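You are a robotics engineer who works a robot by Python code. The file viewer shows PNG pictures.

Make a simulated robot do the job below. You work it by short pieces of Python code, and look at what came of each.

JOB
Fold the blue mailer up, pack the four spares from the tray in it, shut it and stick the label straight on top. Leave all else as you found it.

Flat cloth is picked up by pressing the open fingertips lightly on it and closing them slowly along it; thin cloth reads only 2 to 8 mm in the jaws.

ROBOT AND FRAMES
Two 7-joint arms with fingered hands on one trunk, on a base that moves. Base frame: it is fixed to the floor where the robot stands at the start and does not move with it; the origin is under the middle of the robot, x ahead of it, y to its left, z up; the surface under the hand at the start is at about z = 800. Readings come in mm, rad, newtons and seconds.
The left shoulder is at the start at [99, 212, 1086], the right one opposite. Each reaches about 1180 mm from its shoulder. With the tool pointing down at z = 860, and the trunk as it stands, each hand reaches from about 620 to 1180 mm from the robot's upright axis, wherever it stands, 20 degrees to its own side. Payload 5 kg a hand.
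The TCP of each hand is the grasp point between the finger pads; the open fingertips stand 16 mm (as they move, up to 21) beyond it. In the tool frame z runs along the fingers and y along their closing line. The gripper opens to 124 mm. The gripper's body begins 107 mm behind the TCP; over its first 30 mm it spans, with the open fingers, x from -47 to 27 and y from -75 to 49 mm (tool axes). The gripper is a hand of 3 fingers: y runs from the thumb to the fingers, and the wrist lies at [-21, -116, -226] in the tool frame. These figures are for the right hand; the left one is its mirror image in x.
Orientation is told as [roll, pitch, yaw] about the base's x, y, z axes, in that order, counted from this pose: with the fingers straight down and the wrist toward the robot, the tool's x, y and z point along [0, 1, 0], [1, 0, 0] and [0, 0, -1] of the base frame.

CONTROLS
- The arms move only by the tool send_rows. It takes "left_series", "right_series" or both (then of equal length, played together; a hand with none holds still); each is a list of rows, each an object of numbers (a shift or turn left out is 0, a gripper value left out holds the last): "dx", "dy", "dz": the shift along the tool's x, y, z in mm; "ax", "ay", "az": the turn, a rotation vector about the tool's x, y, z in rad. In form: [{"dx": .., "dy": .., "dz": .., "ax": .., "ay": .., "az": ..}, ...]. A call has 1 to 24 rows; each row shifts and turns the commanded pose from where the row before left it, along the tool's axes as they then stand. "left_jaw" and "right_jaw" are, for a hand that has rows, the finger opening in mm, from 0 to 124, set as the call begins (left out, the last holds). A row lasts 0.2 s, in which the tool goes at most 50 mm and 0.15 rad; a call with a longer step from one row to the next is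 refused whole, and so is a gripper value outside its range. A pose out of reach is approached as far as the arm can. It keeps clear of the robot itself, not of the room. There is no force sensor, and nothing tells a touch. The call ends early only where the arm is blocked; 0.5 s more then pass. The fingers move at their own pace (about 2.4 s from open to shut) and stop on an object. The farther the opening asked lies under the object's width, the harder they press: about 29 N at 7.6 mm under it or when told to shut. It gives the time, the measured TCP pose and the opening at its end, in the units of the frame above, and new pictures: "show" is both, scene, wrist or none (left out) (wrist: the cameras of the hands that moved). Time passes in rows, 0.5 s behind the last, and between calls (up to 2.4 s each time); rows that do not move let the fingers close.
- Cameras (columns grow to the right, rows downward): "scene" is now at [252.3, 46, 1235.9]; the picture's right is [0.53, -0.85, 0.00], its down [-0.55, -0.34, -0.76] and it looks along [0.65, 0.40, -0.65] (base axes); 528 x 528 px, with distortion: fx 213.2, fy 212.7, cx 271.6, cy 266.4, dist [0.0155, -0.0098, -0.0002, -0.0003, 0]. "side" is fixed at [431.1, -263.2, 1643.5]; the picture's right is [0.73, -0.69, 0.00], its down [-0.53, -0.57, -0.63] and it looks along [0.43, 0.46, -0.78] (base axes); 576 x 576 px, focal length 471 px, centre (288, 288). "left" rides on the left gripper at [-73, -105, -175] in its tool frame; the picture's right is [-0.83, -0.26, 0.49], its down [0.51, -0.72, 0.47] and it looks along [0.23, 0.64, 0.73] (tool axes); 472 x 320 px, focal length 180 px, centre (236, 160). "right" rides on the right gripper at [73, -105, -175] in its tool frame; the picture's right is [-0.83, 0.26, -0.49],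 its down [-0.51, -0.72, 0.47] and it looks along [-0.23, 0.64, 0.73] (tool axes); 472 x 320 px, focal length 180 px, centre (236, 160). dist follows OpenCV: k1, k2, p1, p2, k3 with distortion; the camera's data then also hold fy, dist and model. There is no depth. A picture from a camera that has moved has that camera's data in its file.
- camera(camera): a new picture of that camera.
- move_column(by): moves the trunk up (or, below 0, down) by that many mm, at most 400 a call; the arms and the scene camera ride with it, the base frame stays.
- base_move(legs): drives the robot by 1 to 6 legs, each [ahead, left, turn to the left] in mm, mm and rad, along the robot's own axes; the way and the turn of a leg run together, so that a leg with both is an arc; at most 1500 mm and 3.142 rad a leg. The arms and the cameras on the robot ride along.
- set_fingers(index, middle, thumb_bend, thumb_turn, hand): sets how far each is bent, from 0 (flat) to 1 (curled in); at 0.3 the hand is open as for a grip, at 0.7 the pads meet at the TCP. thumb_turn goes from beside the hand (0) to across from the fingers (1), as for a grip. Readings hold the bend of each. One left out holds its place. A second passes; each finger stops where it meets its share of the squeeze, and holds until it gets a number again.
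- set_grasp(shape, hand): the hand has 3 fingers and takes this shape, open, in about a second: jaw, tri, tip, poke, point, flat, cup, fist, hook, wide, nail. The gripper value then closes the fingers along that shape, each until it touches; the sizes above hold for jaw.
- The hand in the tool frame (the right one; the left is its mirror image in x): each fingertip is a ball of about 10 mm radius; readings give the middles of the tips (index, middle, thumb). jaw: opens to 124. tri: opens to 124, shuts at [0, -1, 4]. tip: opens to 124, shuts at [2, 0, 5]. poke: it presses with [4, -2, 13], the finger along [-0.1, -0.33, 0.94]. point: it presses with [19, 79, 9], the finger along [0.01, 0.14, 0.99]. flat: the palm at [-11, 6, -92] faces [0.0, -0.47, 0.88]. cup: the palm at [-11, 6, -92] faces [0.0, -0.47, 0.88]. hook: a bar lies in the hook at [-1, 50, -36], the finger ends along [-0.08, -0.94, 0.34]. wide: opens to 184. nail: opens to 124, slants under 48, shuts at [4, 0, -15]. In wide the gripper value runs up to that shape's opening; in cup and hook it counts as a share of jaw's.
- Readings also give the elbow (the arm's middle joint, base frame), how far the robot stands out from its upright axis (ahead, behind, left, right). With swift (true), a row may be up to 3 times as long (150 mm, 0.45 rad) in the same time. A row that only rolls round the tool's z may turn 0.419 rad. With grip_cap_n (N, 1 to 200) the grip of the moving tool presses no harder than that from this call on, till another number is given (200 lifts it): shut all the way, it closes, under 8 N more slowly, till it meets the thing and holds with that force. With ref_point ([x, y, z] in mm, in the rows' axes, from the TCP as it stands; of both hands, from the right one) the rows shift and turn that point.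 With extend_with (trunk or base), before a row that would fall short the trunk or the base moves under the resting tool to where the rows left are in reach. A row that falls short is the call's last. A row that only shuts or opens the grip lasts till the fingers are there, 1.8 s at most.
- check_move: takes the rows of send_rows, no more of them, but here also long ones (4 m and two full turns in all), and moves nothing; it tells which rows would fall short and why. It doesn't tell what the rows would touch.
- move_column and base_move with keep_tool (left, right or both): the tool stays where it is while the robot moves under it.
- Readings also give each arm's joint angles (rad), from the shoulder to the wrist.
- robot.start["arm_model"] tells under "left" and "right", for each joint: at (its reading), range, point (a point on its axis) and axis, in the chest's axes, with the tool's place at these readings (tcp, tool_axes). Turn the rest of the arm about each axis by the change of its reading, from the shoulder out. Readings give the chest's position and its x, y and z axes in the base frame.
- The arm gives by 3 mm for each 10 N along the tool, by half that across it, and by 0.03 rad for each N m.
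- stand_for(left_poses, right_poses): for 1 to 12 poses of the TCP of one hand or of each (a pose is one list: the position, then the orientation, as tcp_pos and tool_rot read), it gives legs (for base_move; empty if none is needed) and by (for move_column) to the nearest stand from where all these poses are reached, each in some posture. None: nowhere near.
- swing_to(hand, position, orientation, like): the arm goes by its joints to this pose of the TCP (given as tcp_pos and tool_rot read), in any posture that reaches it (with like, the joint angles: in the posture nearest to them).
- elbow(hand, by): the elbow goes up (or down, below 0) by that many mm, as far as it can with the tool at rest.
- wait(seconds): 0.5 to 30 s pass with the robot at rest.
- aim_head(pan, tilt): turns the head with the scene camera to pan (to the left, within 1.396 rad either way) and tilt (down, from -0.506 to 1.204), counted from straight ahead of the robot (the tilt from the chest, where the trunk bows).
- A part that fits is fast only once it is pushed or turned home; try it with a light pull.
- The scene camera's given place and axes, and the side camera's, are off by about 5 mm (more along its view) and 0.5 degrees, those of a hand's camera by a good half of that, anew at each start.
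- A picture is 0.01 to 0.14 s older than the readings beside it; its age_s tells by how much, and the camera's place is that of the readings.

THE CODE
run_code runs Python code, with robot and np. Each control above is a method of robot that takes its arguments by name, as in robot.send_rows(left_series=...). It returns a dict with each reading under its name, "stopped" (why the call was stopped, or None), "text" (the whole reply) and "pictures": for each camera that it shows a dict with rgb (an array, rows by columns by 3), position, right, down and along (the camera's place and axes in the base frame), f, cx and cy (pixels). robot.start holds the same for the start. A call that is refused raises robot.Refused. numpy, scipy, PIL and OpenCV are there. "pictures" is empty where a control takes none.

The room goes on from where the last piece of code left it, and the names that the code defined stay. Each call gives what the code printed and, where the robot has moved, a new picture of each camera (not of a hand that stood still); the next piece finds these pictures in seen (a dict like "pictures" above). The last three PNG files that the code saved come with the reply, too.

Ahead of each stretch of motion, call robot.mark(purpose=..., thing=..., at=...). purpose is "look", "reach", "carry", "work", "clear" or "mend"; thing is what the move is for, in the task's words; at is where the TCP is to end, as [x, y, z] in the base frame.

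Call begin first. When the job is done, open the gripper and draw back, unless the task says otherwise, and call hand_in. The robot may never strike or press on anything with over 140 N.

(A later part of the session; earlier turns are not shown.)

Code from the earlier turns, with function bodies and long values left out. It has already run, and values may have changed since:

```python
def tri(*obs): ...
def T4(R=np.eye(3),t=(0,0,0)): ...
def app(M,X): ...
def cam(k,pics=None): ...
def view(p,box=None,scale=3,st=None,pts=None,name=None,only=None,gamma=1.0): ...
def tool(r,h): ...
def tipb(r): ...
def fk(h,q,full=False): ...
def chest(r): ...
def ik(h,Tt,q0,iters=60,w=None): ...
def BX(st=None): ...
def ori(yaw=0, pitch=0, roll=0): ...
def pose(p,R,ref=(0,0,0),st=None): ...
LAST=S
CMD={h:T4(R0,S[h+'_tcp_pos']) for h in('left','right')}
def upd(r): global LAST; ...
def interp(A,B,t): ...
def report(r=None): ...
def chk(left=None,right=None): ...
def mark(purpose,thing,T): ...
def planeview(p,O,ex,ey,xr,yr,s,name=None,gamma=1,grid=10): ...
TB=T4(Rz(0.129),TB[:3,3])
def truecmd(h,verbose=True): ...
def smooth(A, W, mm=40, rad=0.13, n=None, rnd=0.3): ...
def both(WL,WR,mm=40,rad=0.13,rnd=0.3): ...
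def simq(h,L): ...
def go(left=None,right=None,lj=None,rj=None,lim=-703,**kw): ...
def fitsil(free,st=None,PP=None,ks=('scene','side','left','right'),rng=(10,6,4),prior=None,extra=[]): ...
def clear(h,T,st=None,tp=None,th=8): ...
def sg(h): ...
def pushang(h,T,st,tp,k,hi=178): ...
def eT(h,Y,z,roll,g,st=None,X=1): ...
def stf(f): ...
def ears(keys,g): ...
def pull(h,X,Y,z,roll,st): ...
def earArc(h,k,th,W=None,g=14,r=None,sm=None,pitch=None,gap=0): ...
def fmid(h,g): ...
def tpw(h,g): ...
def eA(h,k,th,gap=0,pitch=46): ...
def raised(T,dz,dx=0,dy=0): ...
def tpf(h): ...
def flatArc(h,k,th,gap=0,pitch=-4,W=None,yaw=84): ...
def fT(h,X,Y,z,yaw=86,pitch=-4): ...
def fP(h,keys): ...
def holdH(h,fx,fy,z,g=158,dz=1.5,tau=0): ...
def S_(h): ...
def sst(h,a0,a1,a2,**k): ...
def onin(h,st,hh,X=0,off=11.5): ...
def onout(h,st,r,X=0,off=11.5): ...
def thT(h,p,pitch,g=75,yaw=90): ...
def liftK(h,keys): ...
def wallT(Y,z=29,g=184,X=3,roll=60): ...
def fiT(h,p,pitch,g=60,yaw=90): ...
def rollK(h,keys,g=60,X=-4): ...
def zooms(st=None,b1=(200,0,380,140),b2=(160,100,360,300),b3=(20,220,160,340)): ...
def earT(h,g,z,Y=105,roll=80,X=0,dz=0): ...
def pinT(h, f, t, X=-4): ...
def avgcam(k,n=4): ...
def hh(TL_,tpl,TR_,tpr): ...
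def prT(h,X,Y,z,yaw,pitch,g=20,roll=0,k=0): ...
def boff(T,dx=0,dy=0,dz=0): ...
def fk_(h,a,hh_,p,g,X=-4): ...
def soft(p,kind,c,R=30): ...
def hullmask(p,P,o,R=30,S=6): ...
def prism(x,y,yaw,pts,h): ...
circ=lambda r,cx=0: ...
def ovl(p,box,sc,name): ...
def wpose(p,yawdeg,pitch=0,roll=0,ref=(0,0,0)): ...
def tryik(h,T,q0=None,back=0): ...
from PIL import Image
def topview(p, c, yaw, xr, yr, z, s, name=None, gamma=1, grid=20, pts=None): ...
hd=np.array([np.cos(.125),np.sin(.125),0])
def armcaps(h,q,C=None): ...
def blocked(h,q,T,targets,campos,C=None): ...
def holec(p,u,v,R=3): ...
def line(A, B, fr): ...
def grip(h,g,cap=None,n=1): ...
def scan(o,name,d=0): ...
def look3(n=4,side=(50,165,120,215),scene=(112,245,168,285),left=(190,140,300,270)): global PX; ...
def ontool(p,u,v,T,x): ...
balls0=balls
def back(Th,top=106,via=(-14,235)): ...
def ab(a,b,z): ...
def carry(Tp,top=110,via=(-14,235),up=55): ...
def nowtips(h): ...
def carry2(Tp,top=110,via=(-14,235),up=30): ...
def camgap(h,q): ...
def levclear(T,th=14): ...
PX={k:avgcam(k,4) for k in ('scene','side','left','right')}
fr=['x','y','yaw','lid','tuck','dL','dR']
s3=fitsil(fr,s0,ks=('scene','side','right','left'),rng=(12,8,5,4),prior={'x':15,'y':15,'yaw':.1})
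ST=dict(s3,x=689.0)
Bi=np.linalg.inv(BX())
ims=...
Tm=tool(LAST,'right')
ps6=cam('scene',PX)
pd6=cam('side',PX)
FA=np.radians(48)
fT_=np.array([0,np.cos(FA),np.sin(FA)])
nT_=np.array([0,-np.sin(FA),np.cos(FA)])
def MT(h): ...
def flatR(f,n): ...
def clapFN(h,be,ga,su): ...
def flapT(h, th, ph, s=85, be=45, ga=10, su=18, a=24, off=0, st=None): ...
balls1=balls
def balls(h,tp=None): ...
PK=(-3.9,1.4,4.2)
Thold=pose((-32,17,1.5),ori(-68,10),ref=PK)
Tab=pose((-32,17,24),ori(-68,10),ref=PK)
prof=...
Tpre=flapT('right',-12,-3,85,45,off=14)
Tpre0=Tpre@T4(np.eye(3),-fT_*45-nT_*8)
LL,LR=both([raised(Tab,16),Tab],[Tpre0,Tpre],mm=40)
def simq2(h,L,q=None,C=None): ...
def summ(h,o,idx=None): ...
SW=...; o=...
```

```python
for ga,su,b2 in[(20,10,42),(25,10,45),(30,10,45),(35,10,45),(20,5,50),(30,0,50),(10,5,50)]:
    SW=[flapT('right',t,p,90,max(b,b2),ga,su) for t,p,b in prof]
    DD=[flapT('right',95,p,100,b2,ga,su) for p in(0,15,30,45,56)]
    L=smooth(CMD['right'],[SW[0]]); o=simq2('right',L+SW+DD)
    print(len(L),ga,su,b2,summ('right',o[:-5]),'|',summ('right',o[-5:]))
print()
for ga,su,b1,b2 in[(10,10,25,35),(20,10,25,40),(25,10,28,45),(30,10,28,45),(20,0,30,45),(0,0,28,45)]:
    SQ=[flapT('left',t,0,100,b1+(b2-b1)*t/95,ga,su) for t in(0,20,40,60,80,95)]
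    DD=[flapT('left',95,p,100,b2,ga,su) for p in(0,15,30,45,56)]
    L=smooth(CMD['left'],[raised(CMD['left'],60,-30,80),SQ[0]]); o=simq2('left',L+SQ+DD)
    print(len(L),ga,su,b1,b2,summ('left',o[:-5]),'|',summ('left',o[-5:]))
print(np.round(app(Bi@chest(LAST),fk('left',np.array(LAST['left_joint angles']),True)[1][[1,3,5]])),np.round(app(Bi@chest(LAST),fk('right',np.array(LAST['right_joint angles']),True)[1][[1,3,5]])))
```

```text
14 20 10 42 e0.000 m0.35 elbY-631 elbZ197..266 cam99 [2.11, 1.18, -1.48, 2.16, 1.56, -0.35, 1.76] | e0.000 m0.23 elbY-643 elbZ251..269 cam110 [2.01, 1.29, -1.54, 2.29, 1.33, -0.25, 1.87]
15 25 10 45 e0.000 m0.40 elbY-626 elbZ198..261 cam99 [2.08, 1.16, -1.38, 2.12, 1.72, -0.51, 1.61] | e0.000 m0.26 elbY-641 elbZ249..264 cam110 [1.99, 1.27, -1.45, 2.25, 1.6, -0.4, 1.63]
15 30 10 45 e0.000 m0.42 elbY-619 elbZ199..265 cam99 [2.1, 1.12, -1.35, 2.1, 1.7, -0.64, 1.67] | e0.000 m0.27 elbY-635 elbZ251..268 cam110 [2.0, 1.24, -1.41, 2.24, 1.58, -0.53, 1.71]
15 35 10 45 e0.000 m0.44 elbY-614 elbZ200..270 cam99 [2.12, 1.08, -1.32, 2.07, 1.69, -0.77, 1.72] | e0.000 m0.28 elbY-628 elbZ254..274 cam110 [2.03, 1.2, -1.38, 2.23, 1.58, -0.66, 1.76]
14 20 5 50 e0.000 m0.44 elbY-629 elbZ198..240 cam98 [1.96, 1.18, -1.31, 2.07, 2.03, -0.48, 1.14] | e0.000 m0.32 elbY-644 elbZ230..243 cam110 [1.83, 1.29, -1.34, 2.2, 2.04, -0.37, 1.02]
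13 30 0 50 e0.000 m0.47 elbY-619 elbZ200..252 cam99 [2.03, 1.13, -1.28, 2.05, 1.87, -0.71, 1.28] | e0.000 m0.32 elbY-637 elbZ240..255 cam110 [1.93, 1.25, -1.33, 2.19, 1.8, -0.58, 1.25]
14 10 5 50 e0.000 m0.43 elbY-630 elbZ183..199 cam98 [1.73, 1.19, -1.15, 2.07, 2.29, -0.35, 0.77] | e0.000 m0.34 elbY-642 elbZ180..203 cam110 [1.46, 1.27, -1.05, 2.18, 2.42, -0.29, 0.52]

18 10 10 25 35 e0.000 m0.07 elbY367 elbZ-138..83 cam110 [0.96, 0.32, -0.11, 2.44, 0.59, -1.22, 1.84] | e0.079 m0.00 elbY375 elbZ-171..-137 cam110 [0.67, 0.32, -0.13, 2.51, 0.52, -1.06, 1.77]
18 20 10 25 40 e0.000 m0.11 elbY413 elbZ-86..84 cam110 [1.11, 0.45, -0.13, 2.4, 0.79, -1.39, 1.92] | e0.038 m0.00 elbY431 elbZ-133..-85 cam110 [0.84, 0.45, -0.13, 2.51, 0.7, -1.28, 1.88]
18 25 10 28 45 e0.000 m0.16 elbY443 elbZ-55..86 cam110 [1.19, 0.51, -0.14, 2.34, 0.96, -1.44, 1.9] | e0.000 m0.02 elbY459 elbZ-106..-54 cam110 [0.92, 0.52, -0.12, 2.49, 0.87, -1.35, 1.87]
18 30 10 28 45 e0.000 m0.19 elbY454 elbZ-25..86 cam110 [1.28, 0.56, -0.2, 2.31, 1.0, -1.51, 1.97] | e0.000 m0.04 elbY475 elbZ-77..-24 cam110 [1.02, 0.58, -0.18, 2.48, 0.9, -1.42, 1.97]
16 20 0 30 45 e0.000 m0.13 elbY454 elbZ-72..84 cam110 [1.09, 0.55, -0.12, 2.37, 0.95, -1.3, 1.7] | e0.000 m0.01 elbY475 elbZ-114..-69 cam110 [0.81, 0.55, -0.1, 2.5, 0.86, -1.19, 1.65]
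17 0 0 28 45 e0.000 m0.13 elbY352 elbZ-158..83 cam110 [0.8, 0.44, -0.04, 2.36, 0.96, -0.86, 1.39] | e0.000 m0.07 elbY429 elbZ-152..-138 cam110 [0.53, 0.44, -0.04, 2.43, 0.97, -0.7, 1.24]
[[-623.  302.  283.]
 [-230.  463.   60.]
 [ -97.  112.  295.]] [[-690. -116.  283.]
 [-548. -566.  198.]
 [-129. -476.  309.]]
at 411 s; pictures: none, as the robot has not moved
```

```python
mark('reach','right dust flap of the blue mailer',CMD['right'])
r=upd(robot.base_move(legs=[[-110,0,0]],keep_tool='both')); print(r['robot x, y, heading'],r['chest position'])
truecmd('left'); truecmd('right'); report()
PX={k:avgcam(k,3) for k in ('scene','side','left','right')}
s3=fitsil(fr,ST,ks=('scene','side','right','left'))
Thold=pose((-32,17,1.5),ori(-68,10),ref=PK); Tab=pose((-32,17,24),ori(-68,10),ref=PK)
for ga,su,b2 in[(20,10,35),(20,10,42),(25,10,45),(12,10,40)]:
    SW=[flapT('right',t,p,85,max(b,b2),ga,su) for t,p,b in prof]
    DD=[flapT('right',95,p,100,b2,ga,su) for p in(0,15,30,45,56)]
    L=smooth(CMD['right'],[SW[0]]); o=simq2('right',L+SW+DD)
    print(len(L),ga,su,b2,summ('right',o[:-5]),'|',summ('right',o[-5:]))
for ga,su,b1,b2 in[(10,10,25,35),(15,10,25,40),(20,10,28,40)]:
    SQ=[flapT('left',t,0,100,b1+(b2-b1)*t/95,ga,su) for t in(0,20,40,60,80,95)]
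    DD=[flapT('left',95,p,100,b2,ga,su) for p in(0,15,30,45,56)]
    L=smooth(CMD['left'],[raised(CMD['left'],60,-30,80),SQ[0]]); o=simq2('left',L+SQ+DD)
    print(len(L),ga,su,b1,b2,summ('left',o[:-5]),'|',summ('left',o[-5:]))
```

```text
[-172.8, 285.7, 0.124] [-88.1, 296.7, 1095.5]
left 6 shift from my record [3.6 0.  1.4] [-0.004  0.001  0.006]
right 6 shift from my record [2.2 0.2 0.1] [-0.003  0.002 -0.003]
left tcp [-28.2  13.1  70.2] err [-0.1  0.2  0.8] [0.002 0.005 0.   ] gap 0.0 q [1.68, 0.44, -0.78, 1.68, 0.92, -1.49, 0.24]
    tips(box) [[-30.1, 9.4, 66.0], [-21.0, 25.1, 127.9], [-36.4, 9.1, 120.2]] tool [[-3.9, 1.4, 4.2], [13.2, -3.6, -57.8], [-8.9, -3.0, -49.9]] [0.71, 0.93, 1.0, 1.0]
right tcp [ -24.7 -288.   169.5] err [ 0.6 -0.4 -1. ] [-0.001 -0.002  0.   ] gap 118.8 q [1.83, 0.9, -0.89, 1.33, 2.13, -1.09, -0.94]
    tips(box) [[10.3, -205.9, 253.5], [43.8, -211.2, 255.3], [-52.6, -232.7, 253.1]] tool [[16.5, 117.8, -29.8], [-14.3, 131.0, -24.3], [53.8, 67.8, -57.8]] [0.0, 0.0, 0.32, 0.0]
x=690.5(0) y=405.8(0) yaw=0.288(0.003) lid=-2.8(0) tuck=1.9(1) dL=-1.7(1) dR=-10.7(1) | n 541 med 0.32
14 20 10 35 e0.000 m0.56 elbY-592 elbZ189..285 cam91 [2.21, 1.02, -1.61, 1.95, 1.33, -0.31, 2.02] | e0.000 m0.42 elbY-608 elbZ248..292 cam110 [2.06, 1.12, -1.57, 2.09, 1.02, -0.28, 2.23]
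14 20 10 42 e0.000 m0.64 elbY-591 elbZ189..257 cam91 [2.09, 1.03, -1.46, 1.88, 1.86, -0.39, 1.41] | e0.000 m0.49 elbY-611 elbZ243..261 cam110 [2.03, 1.13, -1.52, 2.02, 1.77, -0.28, 1.44]
15 25 10 45 e0.000 m0.69 elbY-584 elbZ190..254 cam91 [2.08, 1.0, -1.38, 1.83, 1.91, -0.56, 1.37] | e0.000 m0.53 elbY-607 elbZ238..259 cam110 [2.0, 1.11, -1.43, 1.98, 1.84, -0.45, 1.38]
14 12 10 40 e0.000 m0.52 elbY-597 elbZ177..257 cam91 [2.11, 1.05, -1.57, 1.91, 2.03, -0.15, 1.22] | e0.000 m0.47 elbY-614 elbZ233..264 cam110 [1.98, 1.14, -1.57, 2.04, 1.99, -0.07, 1.17]
18 10 10 25 35 e0.000 m0.33 elbY323 elbZ-121..96 cam108 [1.09, 0.23, -0.11, 2.19, 0.62, -1.16, 1.68] | e0.000 m0.21 elbY333 elbZ-165..-120 cam110 [0.84, 0.23, -0.11, 2.3, 0.58, -1.05, 1.64]
18 15 10 25 40 e0.000 m0.36 elbY344 elbZ-97..96 cam108 [1.15, 0.31, -0.11, 2.15, 0.77, -1.25, 1.69] | e0.000 m0.23 elbY370 elbZ-145..-95 cam110 [0.91, 0.31, -0.1, 2.28, 0.72, -1.16, 1.65]
18 20 10 28 40 e0.000 m0.37 elbY375 elbZ-74..96 cam108 [1.22, 0.34, -0.15, 2.13, 0.78, -1.34, 1.75] | e0.000 m0.23 elbY384 elbZ-127..-73 cam110 [0.99, 0.35, -0.14, 2.28, 0.72, -1.26, 1.74]
at 414 s; pictures: scene, side
```

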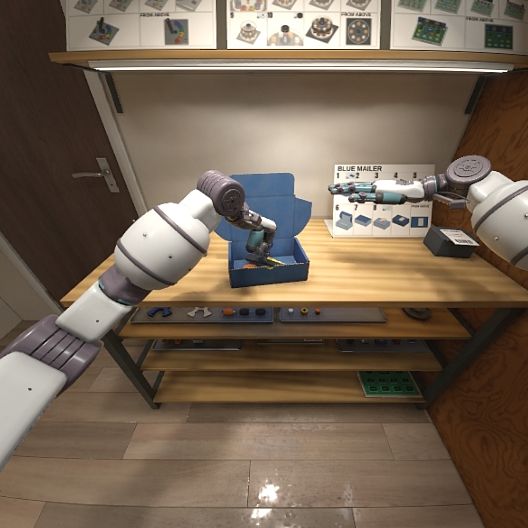

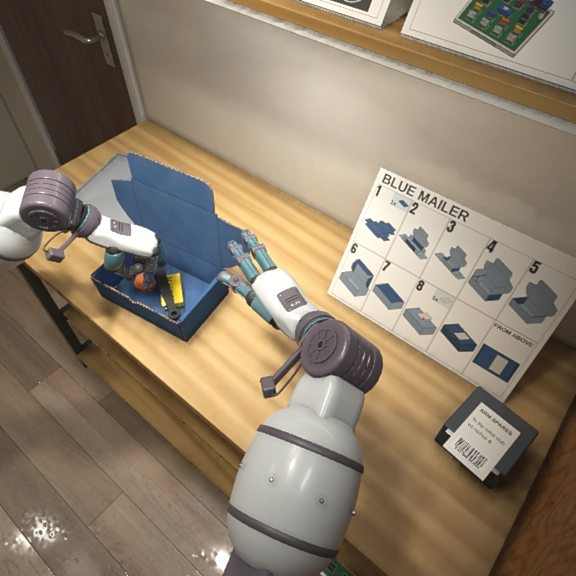

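```python
ST=dict(s3,x=689.3); Bi=np.linalg.inv(BX())
FA=np.radians(45); fT_=np.array([0,np.cos(FA),np.sin(FA)]); nT_=np.array([0,-np.sin(FA),np.cos(FA)])
def MT(h): return np.array([-14.5*(1 if h=='right' else -1),131,-24.3])
Thold=pose((-32,17,2.5),ori(-68,10),ref=PK); Tab=pose((-32,17,24),ori(-68,10),ref=PK)
GA,SU=20,10
prof=[(-11,-3,45),(-7,3,45),(0,9,45),(8,12,45),(17,14,45),(28,14,45),(40,12.5,45),(52,10,44),(64,7,43),(77,4,42),(90,2.5,42),(101,2,42)]
SW=[flapT('right',t,p,80,b,GA,SU) for t,p,b in prof]
Tpre=flapT('right',-11,-3,80,45,GA,SU,off=10); Tpre0=Tpre@T4(np.eye(3),-fT_*40-nT_*14)
LL,LR=both([raised(Tab,16),Tab],[Tpre0,Tpre],mm=40)
LL=smooth(CMD['left'],[raised(Tab,16),Tab],n=len(LR)-3)+line(Tab,Thold,[.45,.8,1])
print([clear('right',b,th=14) for b in LR])
mark('reach','right dust flap of the blue mailer',Tpre)
r=go(LL,LR); report()
def look4(n=3,side=(60,120,310,370),scene=(200,160,350,300),st=None):
    global PX
    PX={k:avgcam(k,n) for k in ('scene','side','left','right')}
    view(cam('side',PX),side,950/(side[3]-side[1]),name='a.png',st=st,pts=tipb(LAST),gamma=0.8); view(cam('scene',PX),scene,900/(scene[3]-scene[1]),name='b.png',st=st,pts=tipb(LAST),gamma=0.8)
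    a=view(cam('left',PX),None,2,st=st,pts=tipb(LAST),gamma=0.8); b=view(cam('right',PX),None,2,st=st,pts=tipb(LAST),gamma=0.8); Image.fromarray(np.vstack([a,b])).save('c.png')
look4(st=ST)
```

```text
['', '', '', '', '', '', '', '', '', '', '', '', '', '', 'dR:mid+8,idx+3']
right elbow y min/end -554 -539
right elbow now [-294. -534.  209.]
left tcp [-30.4  20.2  16.3] err [-1.2 -0.2  9.9] [-0.003 -0.     0.006] gap 0.0 q [1.53, 0.49, -0.7, 1.64, 1.18, -1.24, -0.27]
    tips(box) [[-33.3, 17.4, 12.8], [-23.4, 37.9, 72.6], [-43.1, 27.7, 64.9]] tool [[-3.7, 0.8, 3.7], [13.2, -3.6, -57.8], [-8.9, -3.0, -49.9]] [0.71, 0.93, 1.0, 1.0]
right tcp [   8.7 -137.3  212.6] err [ 0.7 -0.3  0.4] [ 0.001 -0.004  0.002] gap 118.8 q [1.93, 0.86, -1.2, 1.45, 2.24, -0.72, 0.87]
    tips(box) [[124.5, -170.8, 190.0], [125.9, -169.6, 156.1], [91.4, -192.7, 242.7]] tool [[16.5, 117.8, -29.8], [-14.3, 131.0, -24.3], [51.0, 69.4, -58.3]] [0.0, 0.0, 0.7, 0.0]
at 418 s; pictures: scene, right, left, side, a.png, b.png, c.png
```

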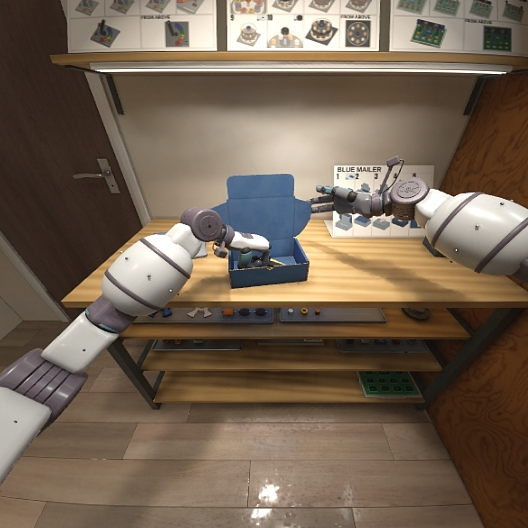

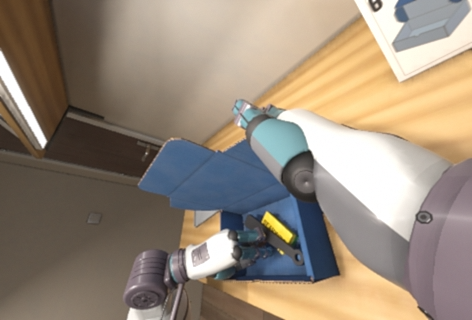

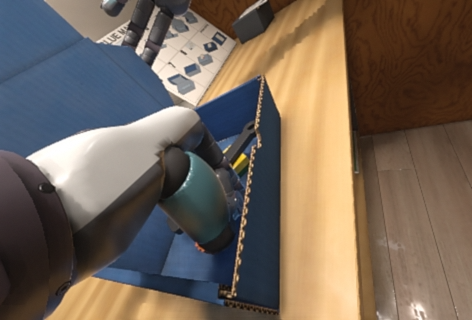

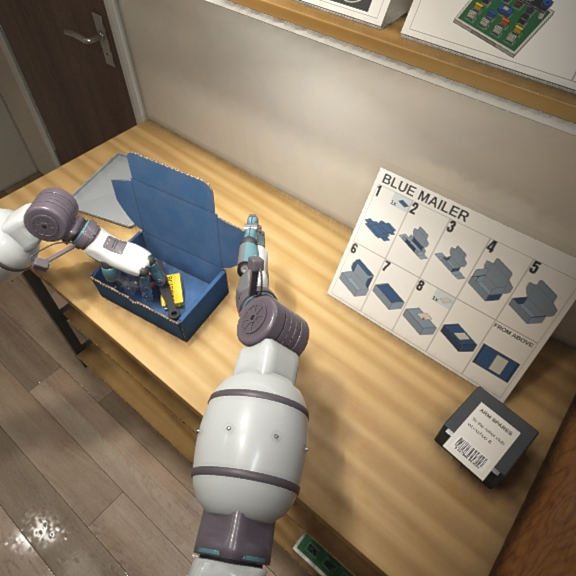

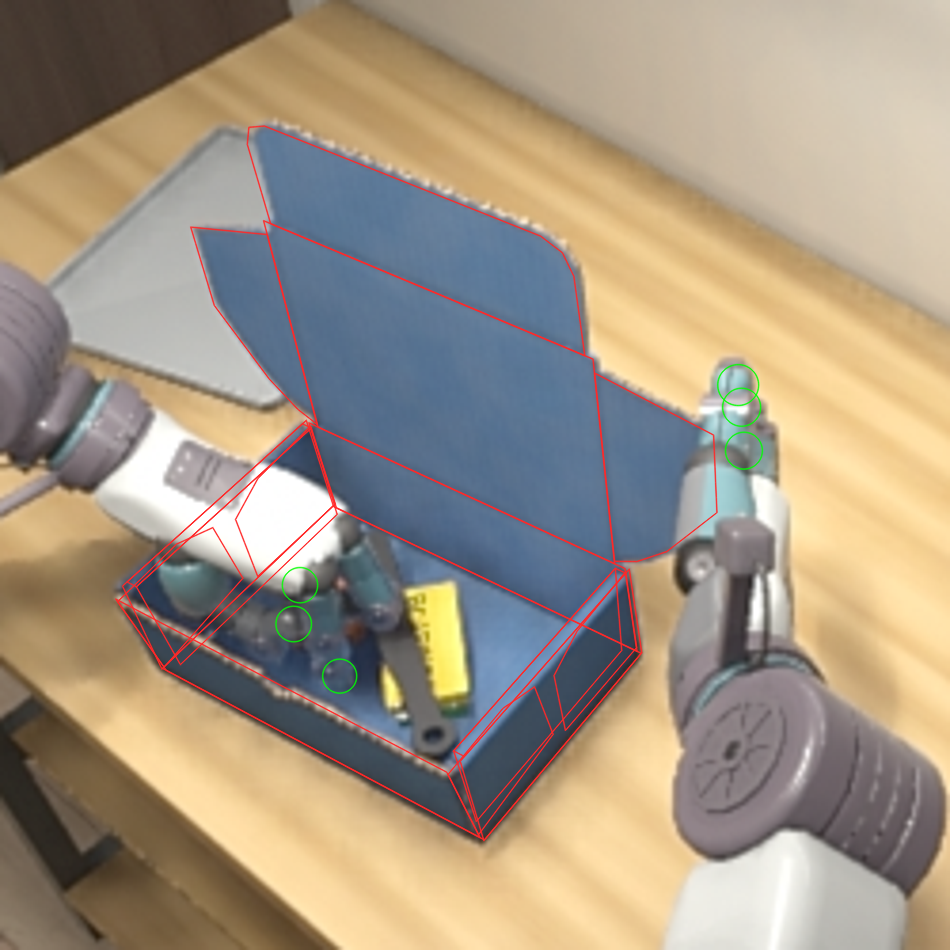

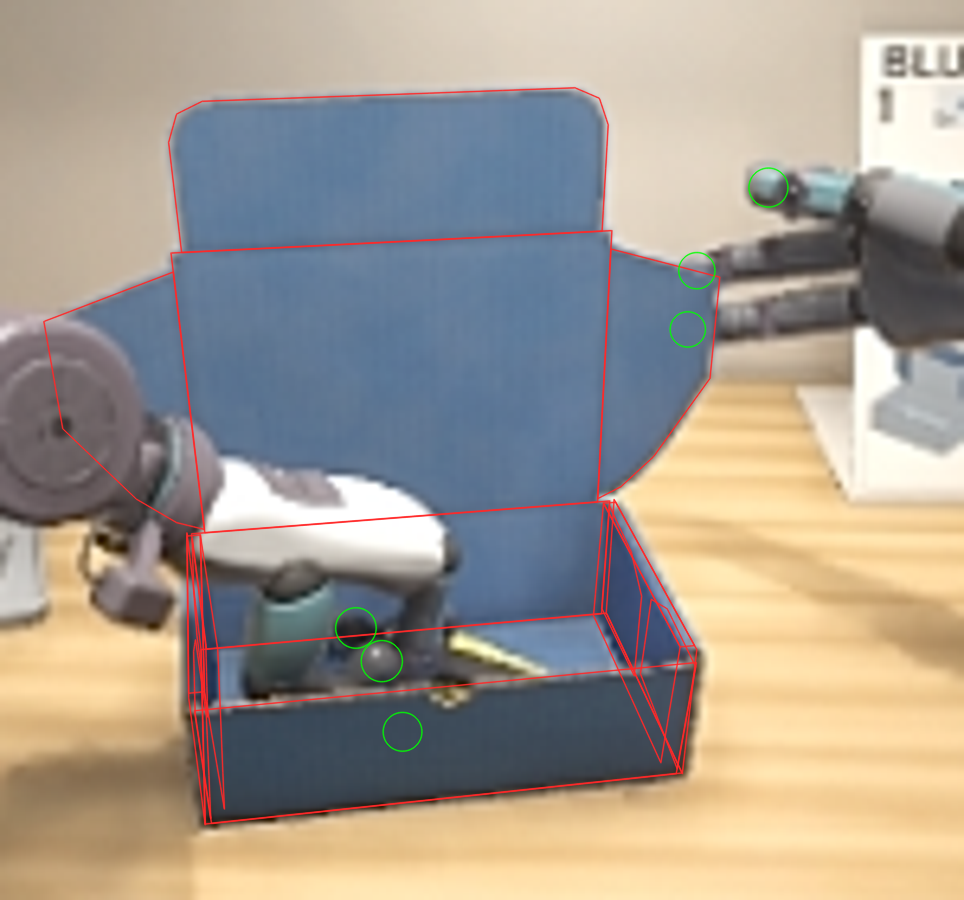

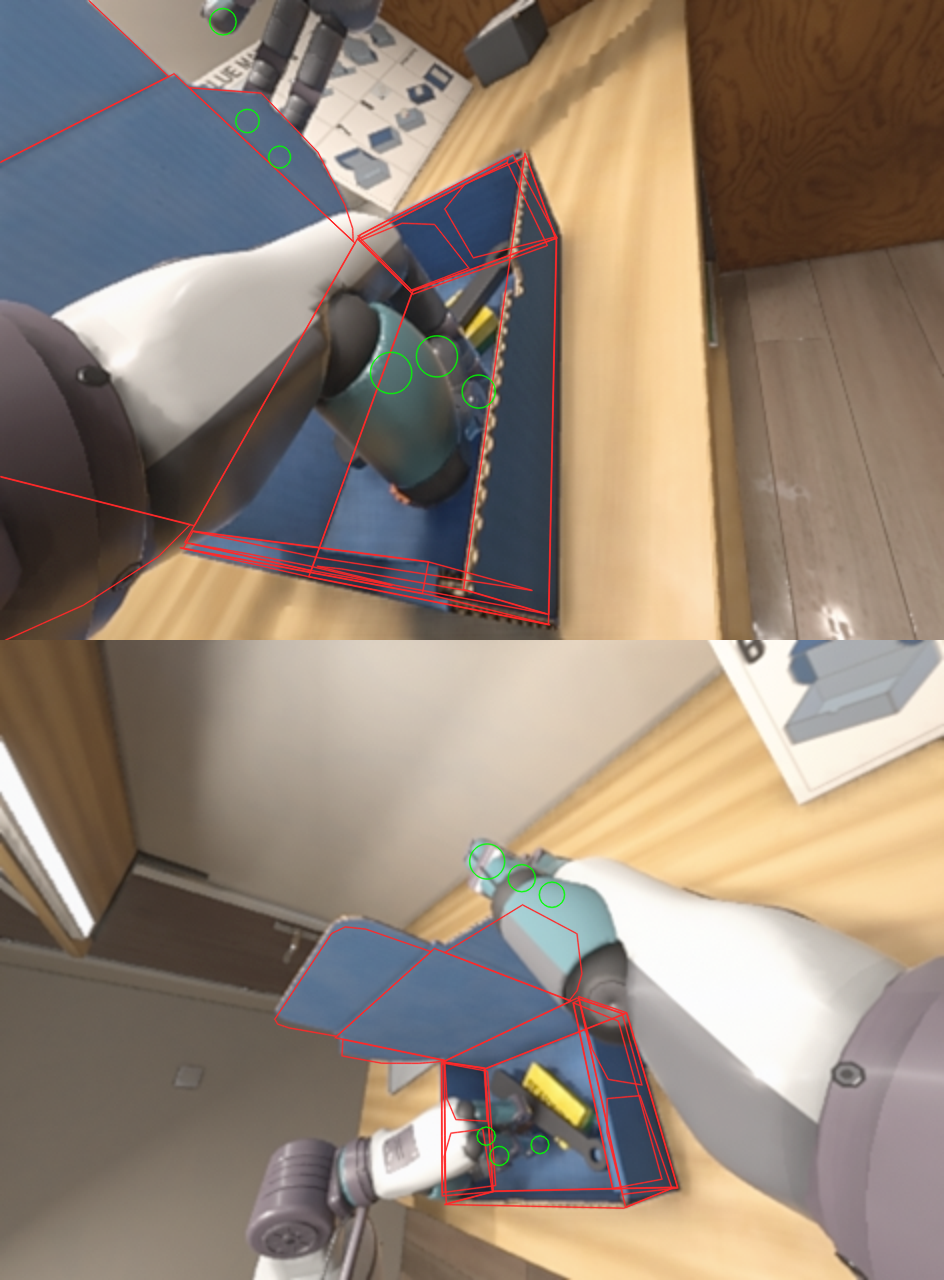

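```python
Th2=raised(CMD['left'],-4)
mark('work','right dust flap of the blue mailer',SW[-1])
r=go([Th2],SW[:7]); report()
look4(st=dict(ST,lid=12.5,dR=40))
```

```text
right elbow y min/end -584 -584
right elbow now [-347. -585.  220.]
left tcp [-30.6  20.3  15.8] err [-1.4 -0.1 13.4] [-0.005 -0.001  0.006] gap 0.0 q [1.53, 0.5, -0.7, 1.64, 1.18, -1.24, -0.27]
    tips(box) [[-35.7, 16.8, 11.8], [-23.6, 38.2, 72.0], [-44.0, 30.2, 63.8]] tool [[-6.1, 0.6, 4.2], [13.2, -3.6, -57.8], [-8.7, -5.4, -49.8]] [0.71, 0.93, 1.0, 1.0]
right tcp [ -73.4 -114.4  209. ] err [2.  0.7 0.2] [-0.004 -0.009 -0.004] gap 118.8 q [1.93, 1.01, -1.26, 1.73, 2.19, -0.57, 0.99]
    tips(box) [[43.8, -148.7, 186.8], [43.4, -146.9, 153.4], [8.9, -170.1, 239.8]] tool [[16.7, 119.3, -29.7], [-14.2, 130.5, -23.6], [51.0, 69.4, -58.3]] [0.0, 0.0, 0.7, 0.0]
at 420 s; pictures: scene, right, side, a.png, b.png, c.png
```

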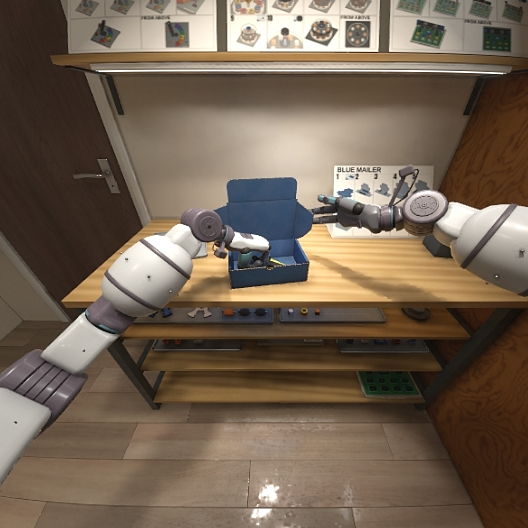

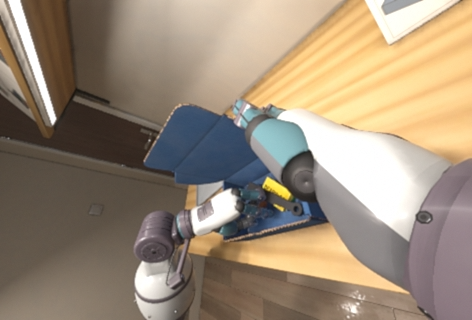

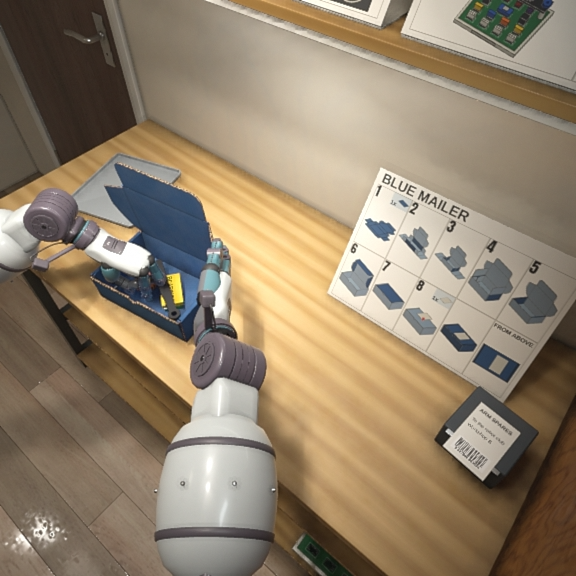

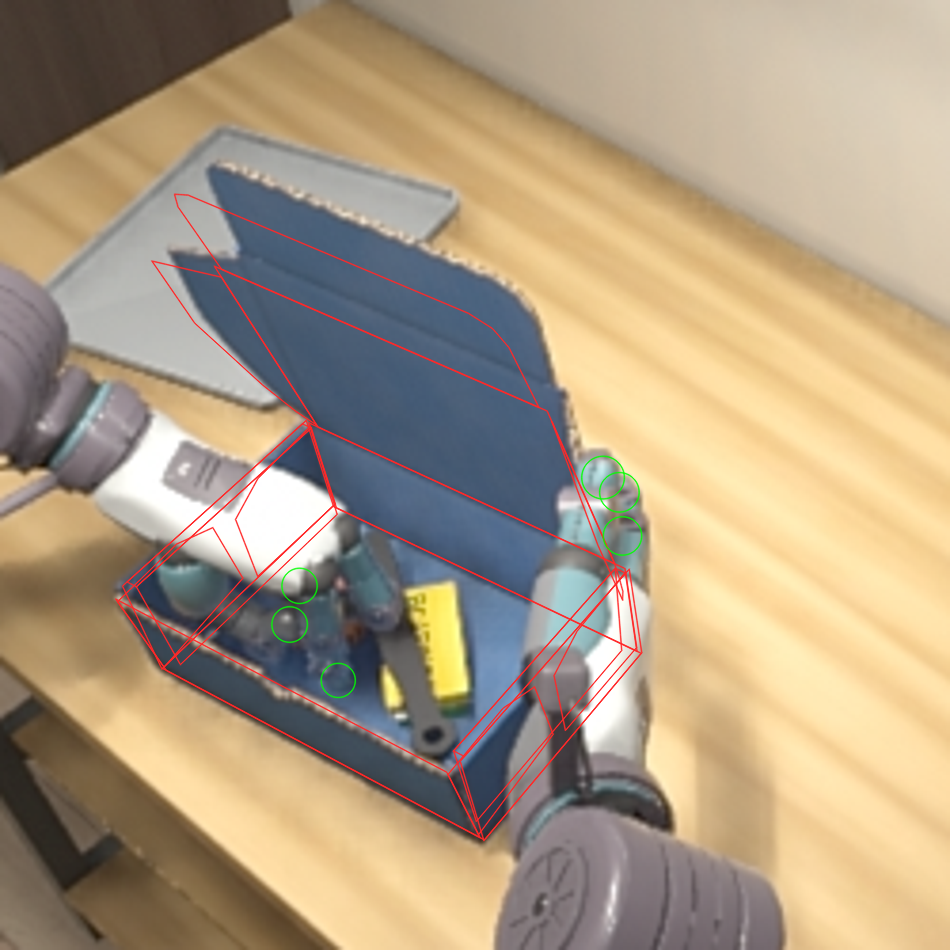

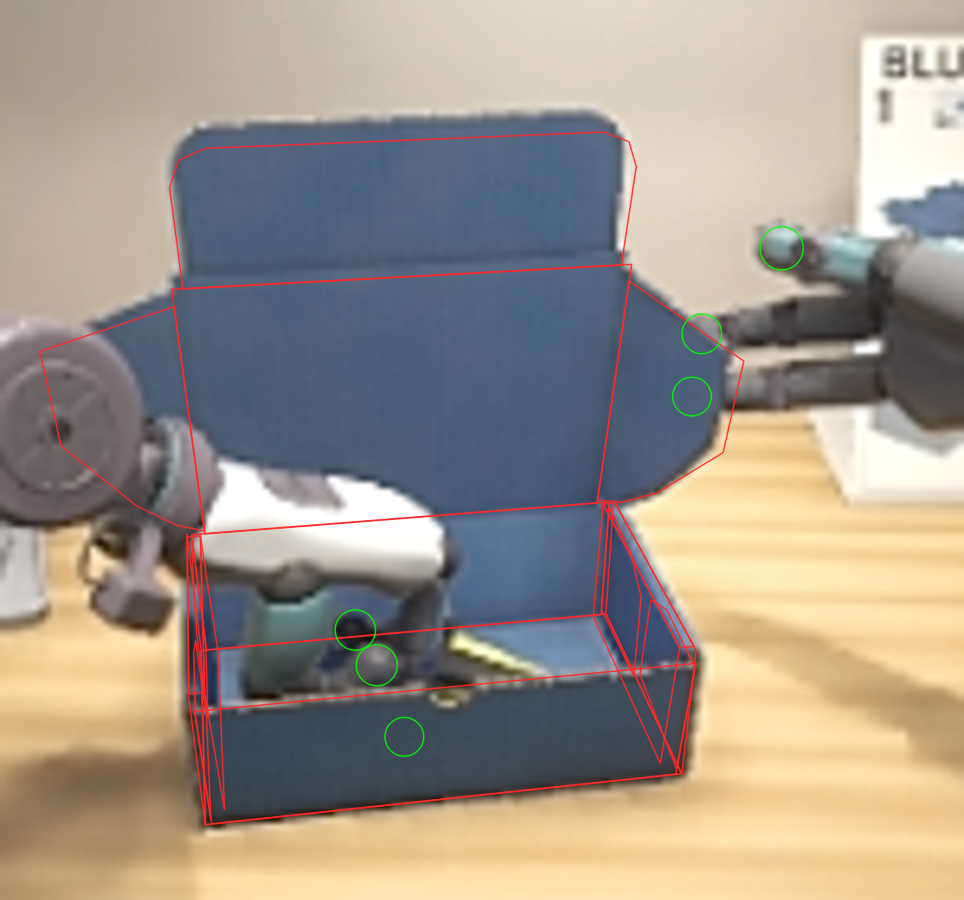

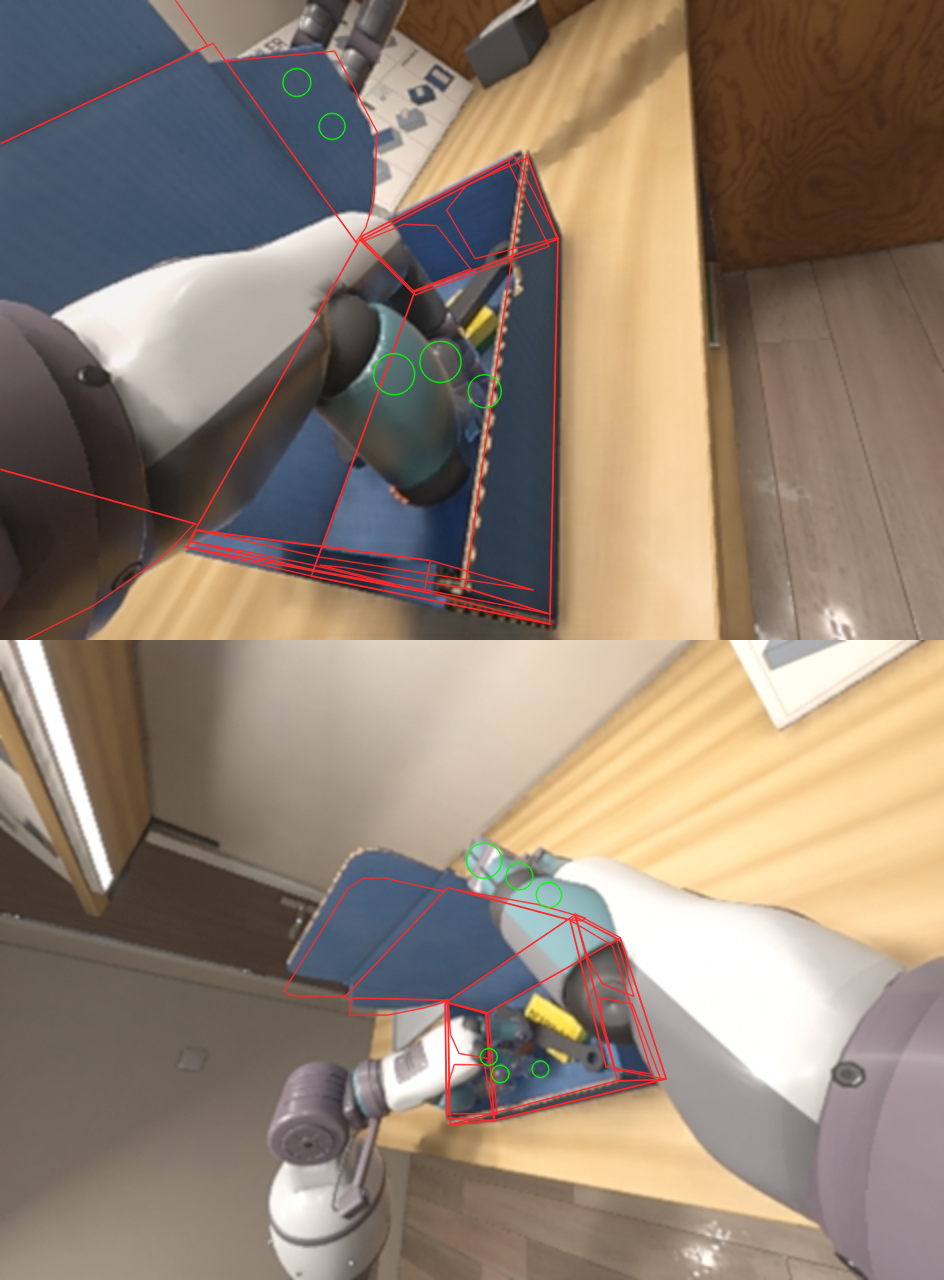

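```python
s=fitsil(['lid','tuck','dR','dL'],dict(ST,lid=7,dR=47),ks=('scene','side','left'))
r=go(None,SW[7:]); report()
PX={k:avgcam(k,2) for k in ('scene','side','left','right')}
s=fitsil(['x','y','yaw','lid','tuck','dR','dL'],dict(ST,lid=2,dR=100),ks=('scene','side','left'))
view(cam('scene',PX),(200,160,350,300),6,name='d.png',st=s,pts=tipb(LAST),gamma=0.8)
RX=[flapT('right',t,2,80,42,GA,SU) for t in(84,66,52,44)]
r=go(None,RX); report()
look4()
s=fitsil(['x','y','yaw','lid','tuck','dR','dL'],dict(ST,lid=2,dR=50),ks=('scene','side','left'))
view(cam('scene',PX),(200,160,350,300),6,name='b.png',st=s,pts=tipb(LAST),gamma=0.8)
Image.fromarray(np.hstack([np.array(Image.open('d.png')),np.array(Image.open('b.png'))])).save('b.png')
view(cam('left',PX),None,2,name='c.png',st=s,pts=tipb(LAST),gamma=0.8); view(cam('side',PX),(60,120,310,370),3.8,name='a.png',st=s,pts=tipb(LAST),gamma=0.8)
```

```text
lid=7.9(0) tuck=-0.4(1) dR=50.6(2) dL=-2.4(1) | n 355 med 0.5
right elbow y min/end -586 -582
right elbow now [-342. -583.  240.]
left tcp [-30.8  20.7  15.9] err [-1.6  0.3 13.5] [-0.005 -0.001  0.006] gap 0.0 q [1.53, 0.5, -0.7, 1.64, 1.18, -1.24, -0.27]
    tips(box) [[-33.6, 17.8, 11.8], [-23.8, 38.5, 72.1], [-44.2, 30.5, 64.0]] tool [[-3.7, 0.9, 4.3], [13.2, -3.6, -57.8], [-8.7, -5.4, -49.8]] [0.7, 0.93, 1.0, 1.0]
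right tcp [-83.3 -73.9 213.7] err [-0.1 -0.9  0.6] [-0.007 -0.005 -0.009] gap 118.8 q [2.01, 1.01, -1.37, 1.84, 1.99, -0.44, 1.25]
    tips(box) [[31.1, -116.9, 190.7], [30.6, -114.0, 156.3], [-4.2, -134.2, 244.3]] tool [[15.9, 119.2, -31.7], [-15.8, 130.5, -24.3], [51.0, 69.4, -58.3]] [0.0, 0.0, 0.7, 0.0]
x=689.4(0) y=407.8(0) yaw=0.278(0.004) lid=5.3(0) tuck=-1.4(1) dR=101.6(1) dL=0.1(1) | n 404 med 0.48
right elbow y min/end -584 -580
right elbow now [-345. -580.  227.]
left tcp [-31.4  24.1  16.2] err [-2.3  3.7 13.8] [-0.005 -0.001  0.004] gap 0.0 q [1.53, 0.5, -0.7, 1.64, 1.18, -1.24, -0.27]
    tips(box) [[-33.9, 18.7, 11.9], [-24.4, 42.0, 72.4], [-43.8, 32.4, 64.5]] tool [[-4.3, 3.3, 5.0], [13.2, -3.6, -57.8], [-8.4, -3.5, -49.7]] [0.7, 0.93, 1.0, 1.0]
right tcp [ -61.4 -108.8  212.6] err [ 0.1 -0.1 -1.3] [-0.003 -0.006  0.   ] gap 118.8 q [1.97, 1.0, -1.3, 1.74, 2.12, -0.52, 1.09]
    tips(box) [[54.1, -149.3, 189.2], [54.3, -146.9, 155.9], [18.1, -168.6, 243.1]] tool [[16.0, 119.8, -30.1], [-14.6, 131.5, -23.4], [51.0, 69.4, -58.3]] [0.0, 0.0, 0.7, 0.0]
x=690.5(0) y=405.9(0) yaw=0.281(0.003) lid=2.2(0) tuck=-1.6(1) dR=53.1(3) dL=0.9(1) | n 364 med 0.31
at 424 s; pictures: scene, right, side, b.png, c.png, a.png
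```

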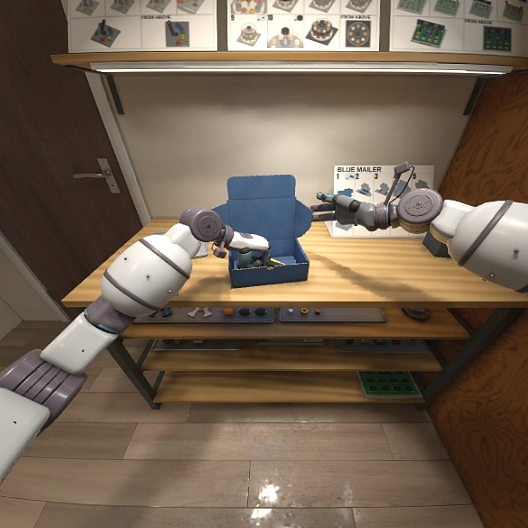

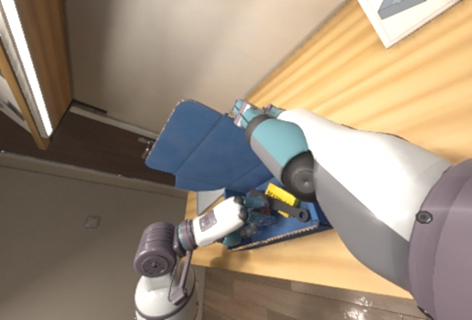

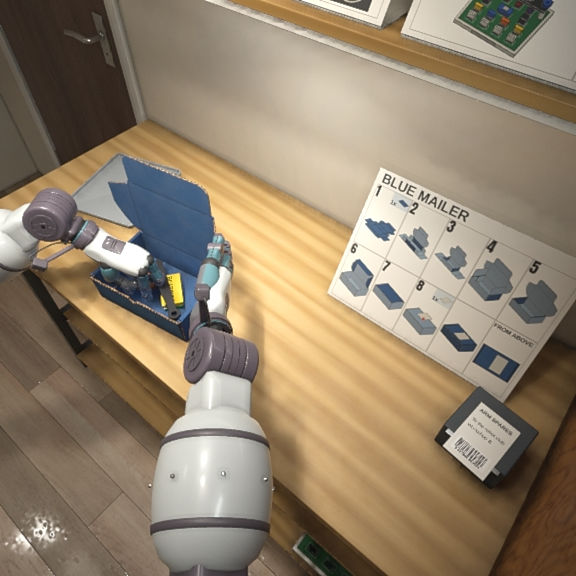

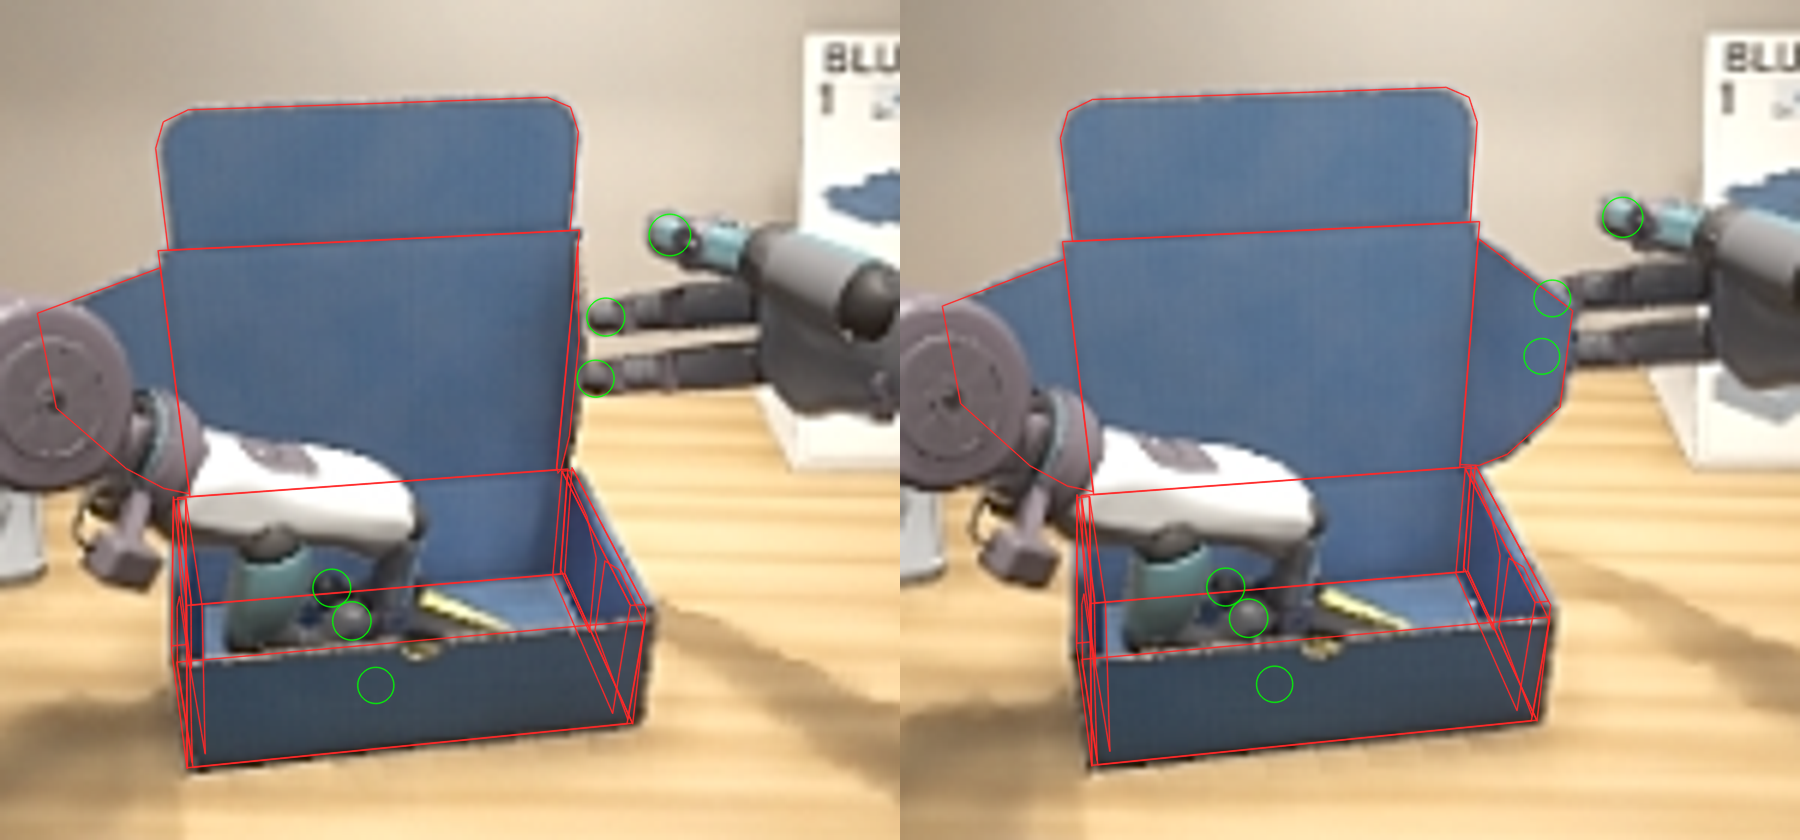

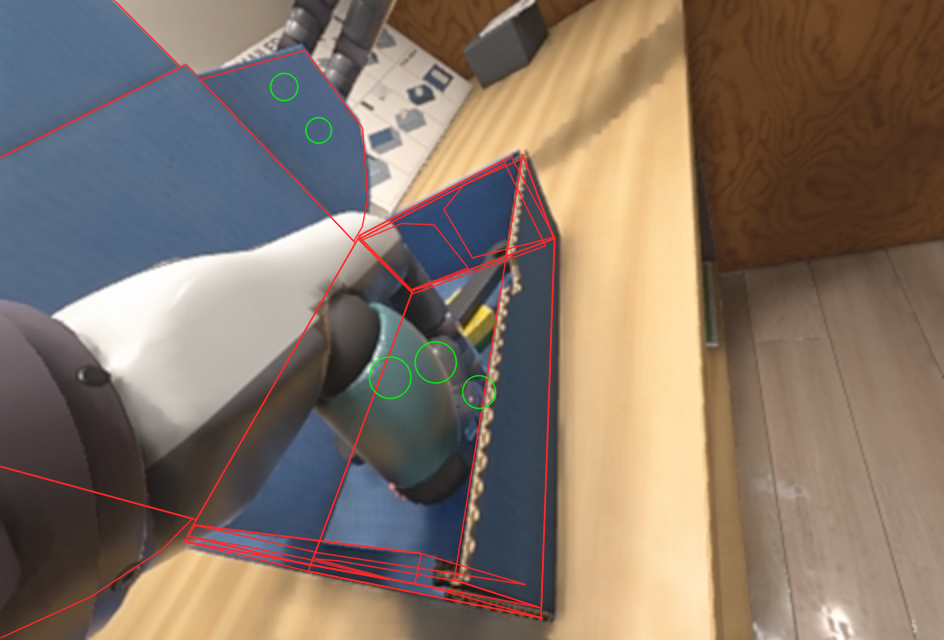

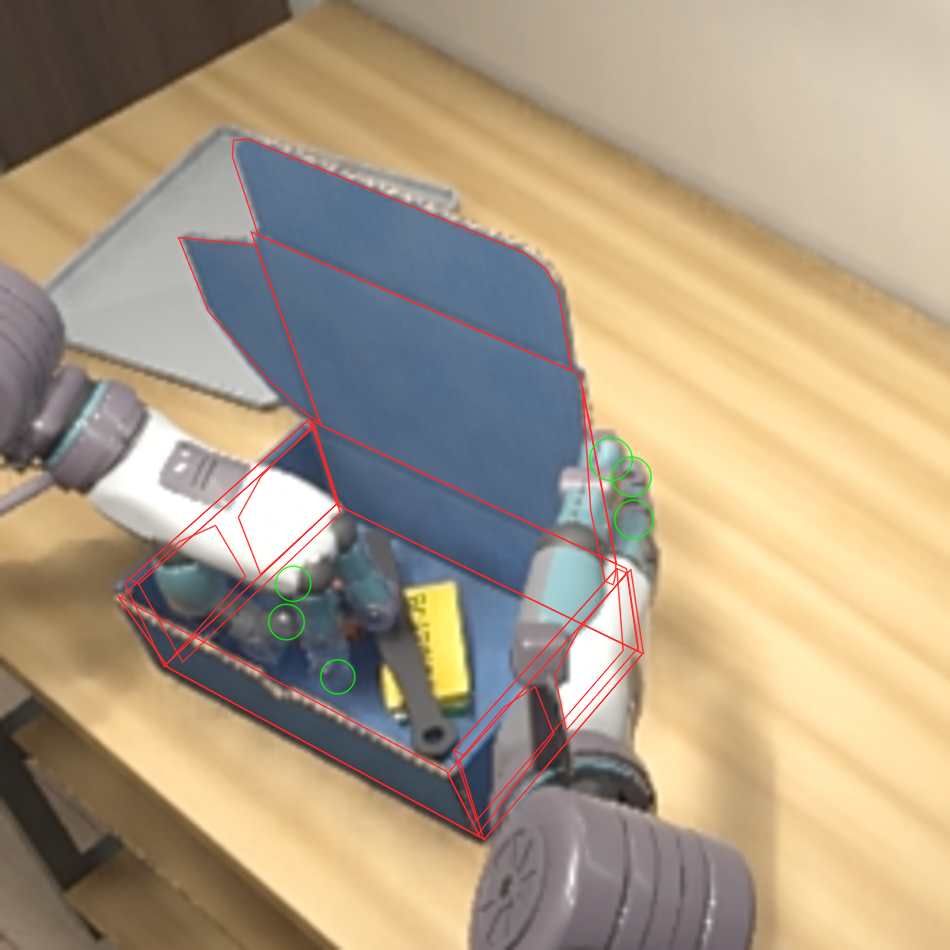

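```python
ST=dict(s,x=689.4,yaw=0.284,dR=51,dL=0,tuck=0); Bi=np.linalg.inv(BX())
GL,SL=15,12
TL0=flapT('left',0,2,100,25,GL,SL,off=7); Tst=TL0@T4(np.eye(3),-fT_*72-nT_*15)
A=CMD['left']; W0=raised(A,95,0,6); W1=interp(W0,Tst,0.5); W1=raised(W1,25,-12,0)
LL=smooth(A,[W0,W1,Tst],mm=38,rad=0.14)
TR0=flapT('right',45,2,100,42,GA,SU)
LR=smooth(CMD['right'],[TR0],n=5)
for a in LL: print(np.round(app(Bi@a,PK)),clear('left',a,th=20))
print(np.round(app(Bi@Tst,MT('left'))),clear('left',Tst,tp='flat',th=50),'|',clear('left',TL0,tp='flat',th=15),'|',clear('right',TR0,th=10))
print(summ('left',simq2('left',LL+[TL0]))); chk(LL,LR+[LR[-1]]*(len(LL)-5))
```

```text
[-32.  19.  36.] F:th+14 sL:th+20 iL:th+20
[-32.  22.  73.] 
[-35.  30. 102.] 
[-38.  37. 119.] 
[-41.  45. 133.] 
[-44.  53. 146.] 
[-47.  60. 159.] 
[-50.  68. 172.] 
[-52.  76. 184.] 
[-53.  84. 195.] 
[-54.  92. 204.] 
[-54. 100. 212.] 
[-54. 108. 219.] 
[-54. 117. 226.] 
[-53. 125. 233.] 
[-53. 133. 239.] 
[-52. 142. 246.] 
[-52. 150. 252.] 
[ 45. 221. 194.] dL:mid+42 | dL:mid+5,idx+13 | dR:mid+2,idx+1
e0.000 m0.32 elbY367 elbZ-89..67 cam102 [1.2, 0.3, -0.12, 2.03, 0.57, -1.18, 1.81]
every row is in reach
left fingertips at the last pose, as now bent (base frame): [[599.0, 535.0, 1053.0], [552.0, 578.0, 1042.0], [562.0, 576.0, 1062.0]]
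right fingertips at the last pose, as now bent (base frame): [[780.0, 278.0, 1010.0], [780.0, 280.0, 976.0], [752.0, 249.0, 1064.0]]
at 424 s; pictures: scene, side
```

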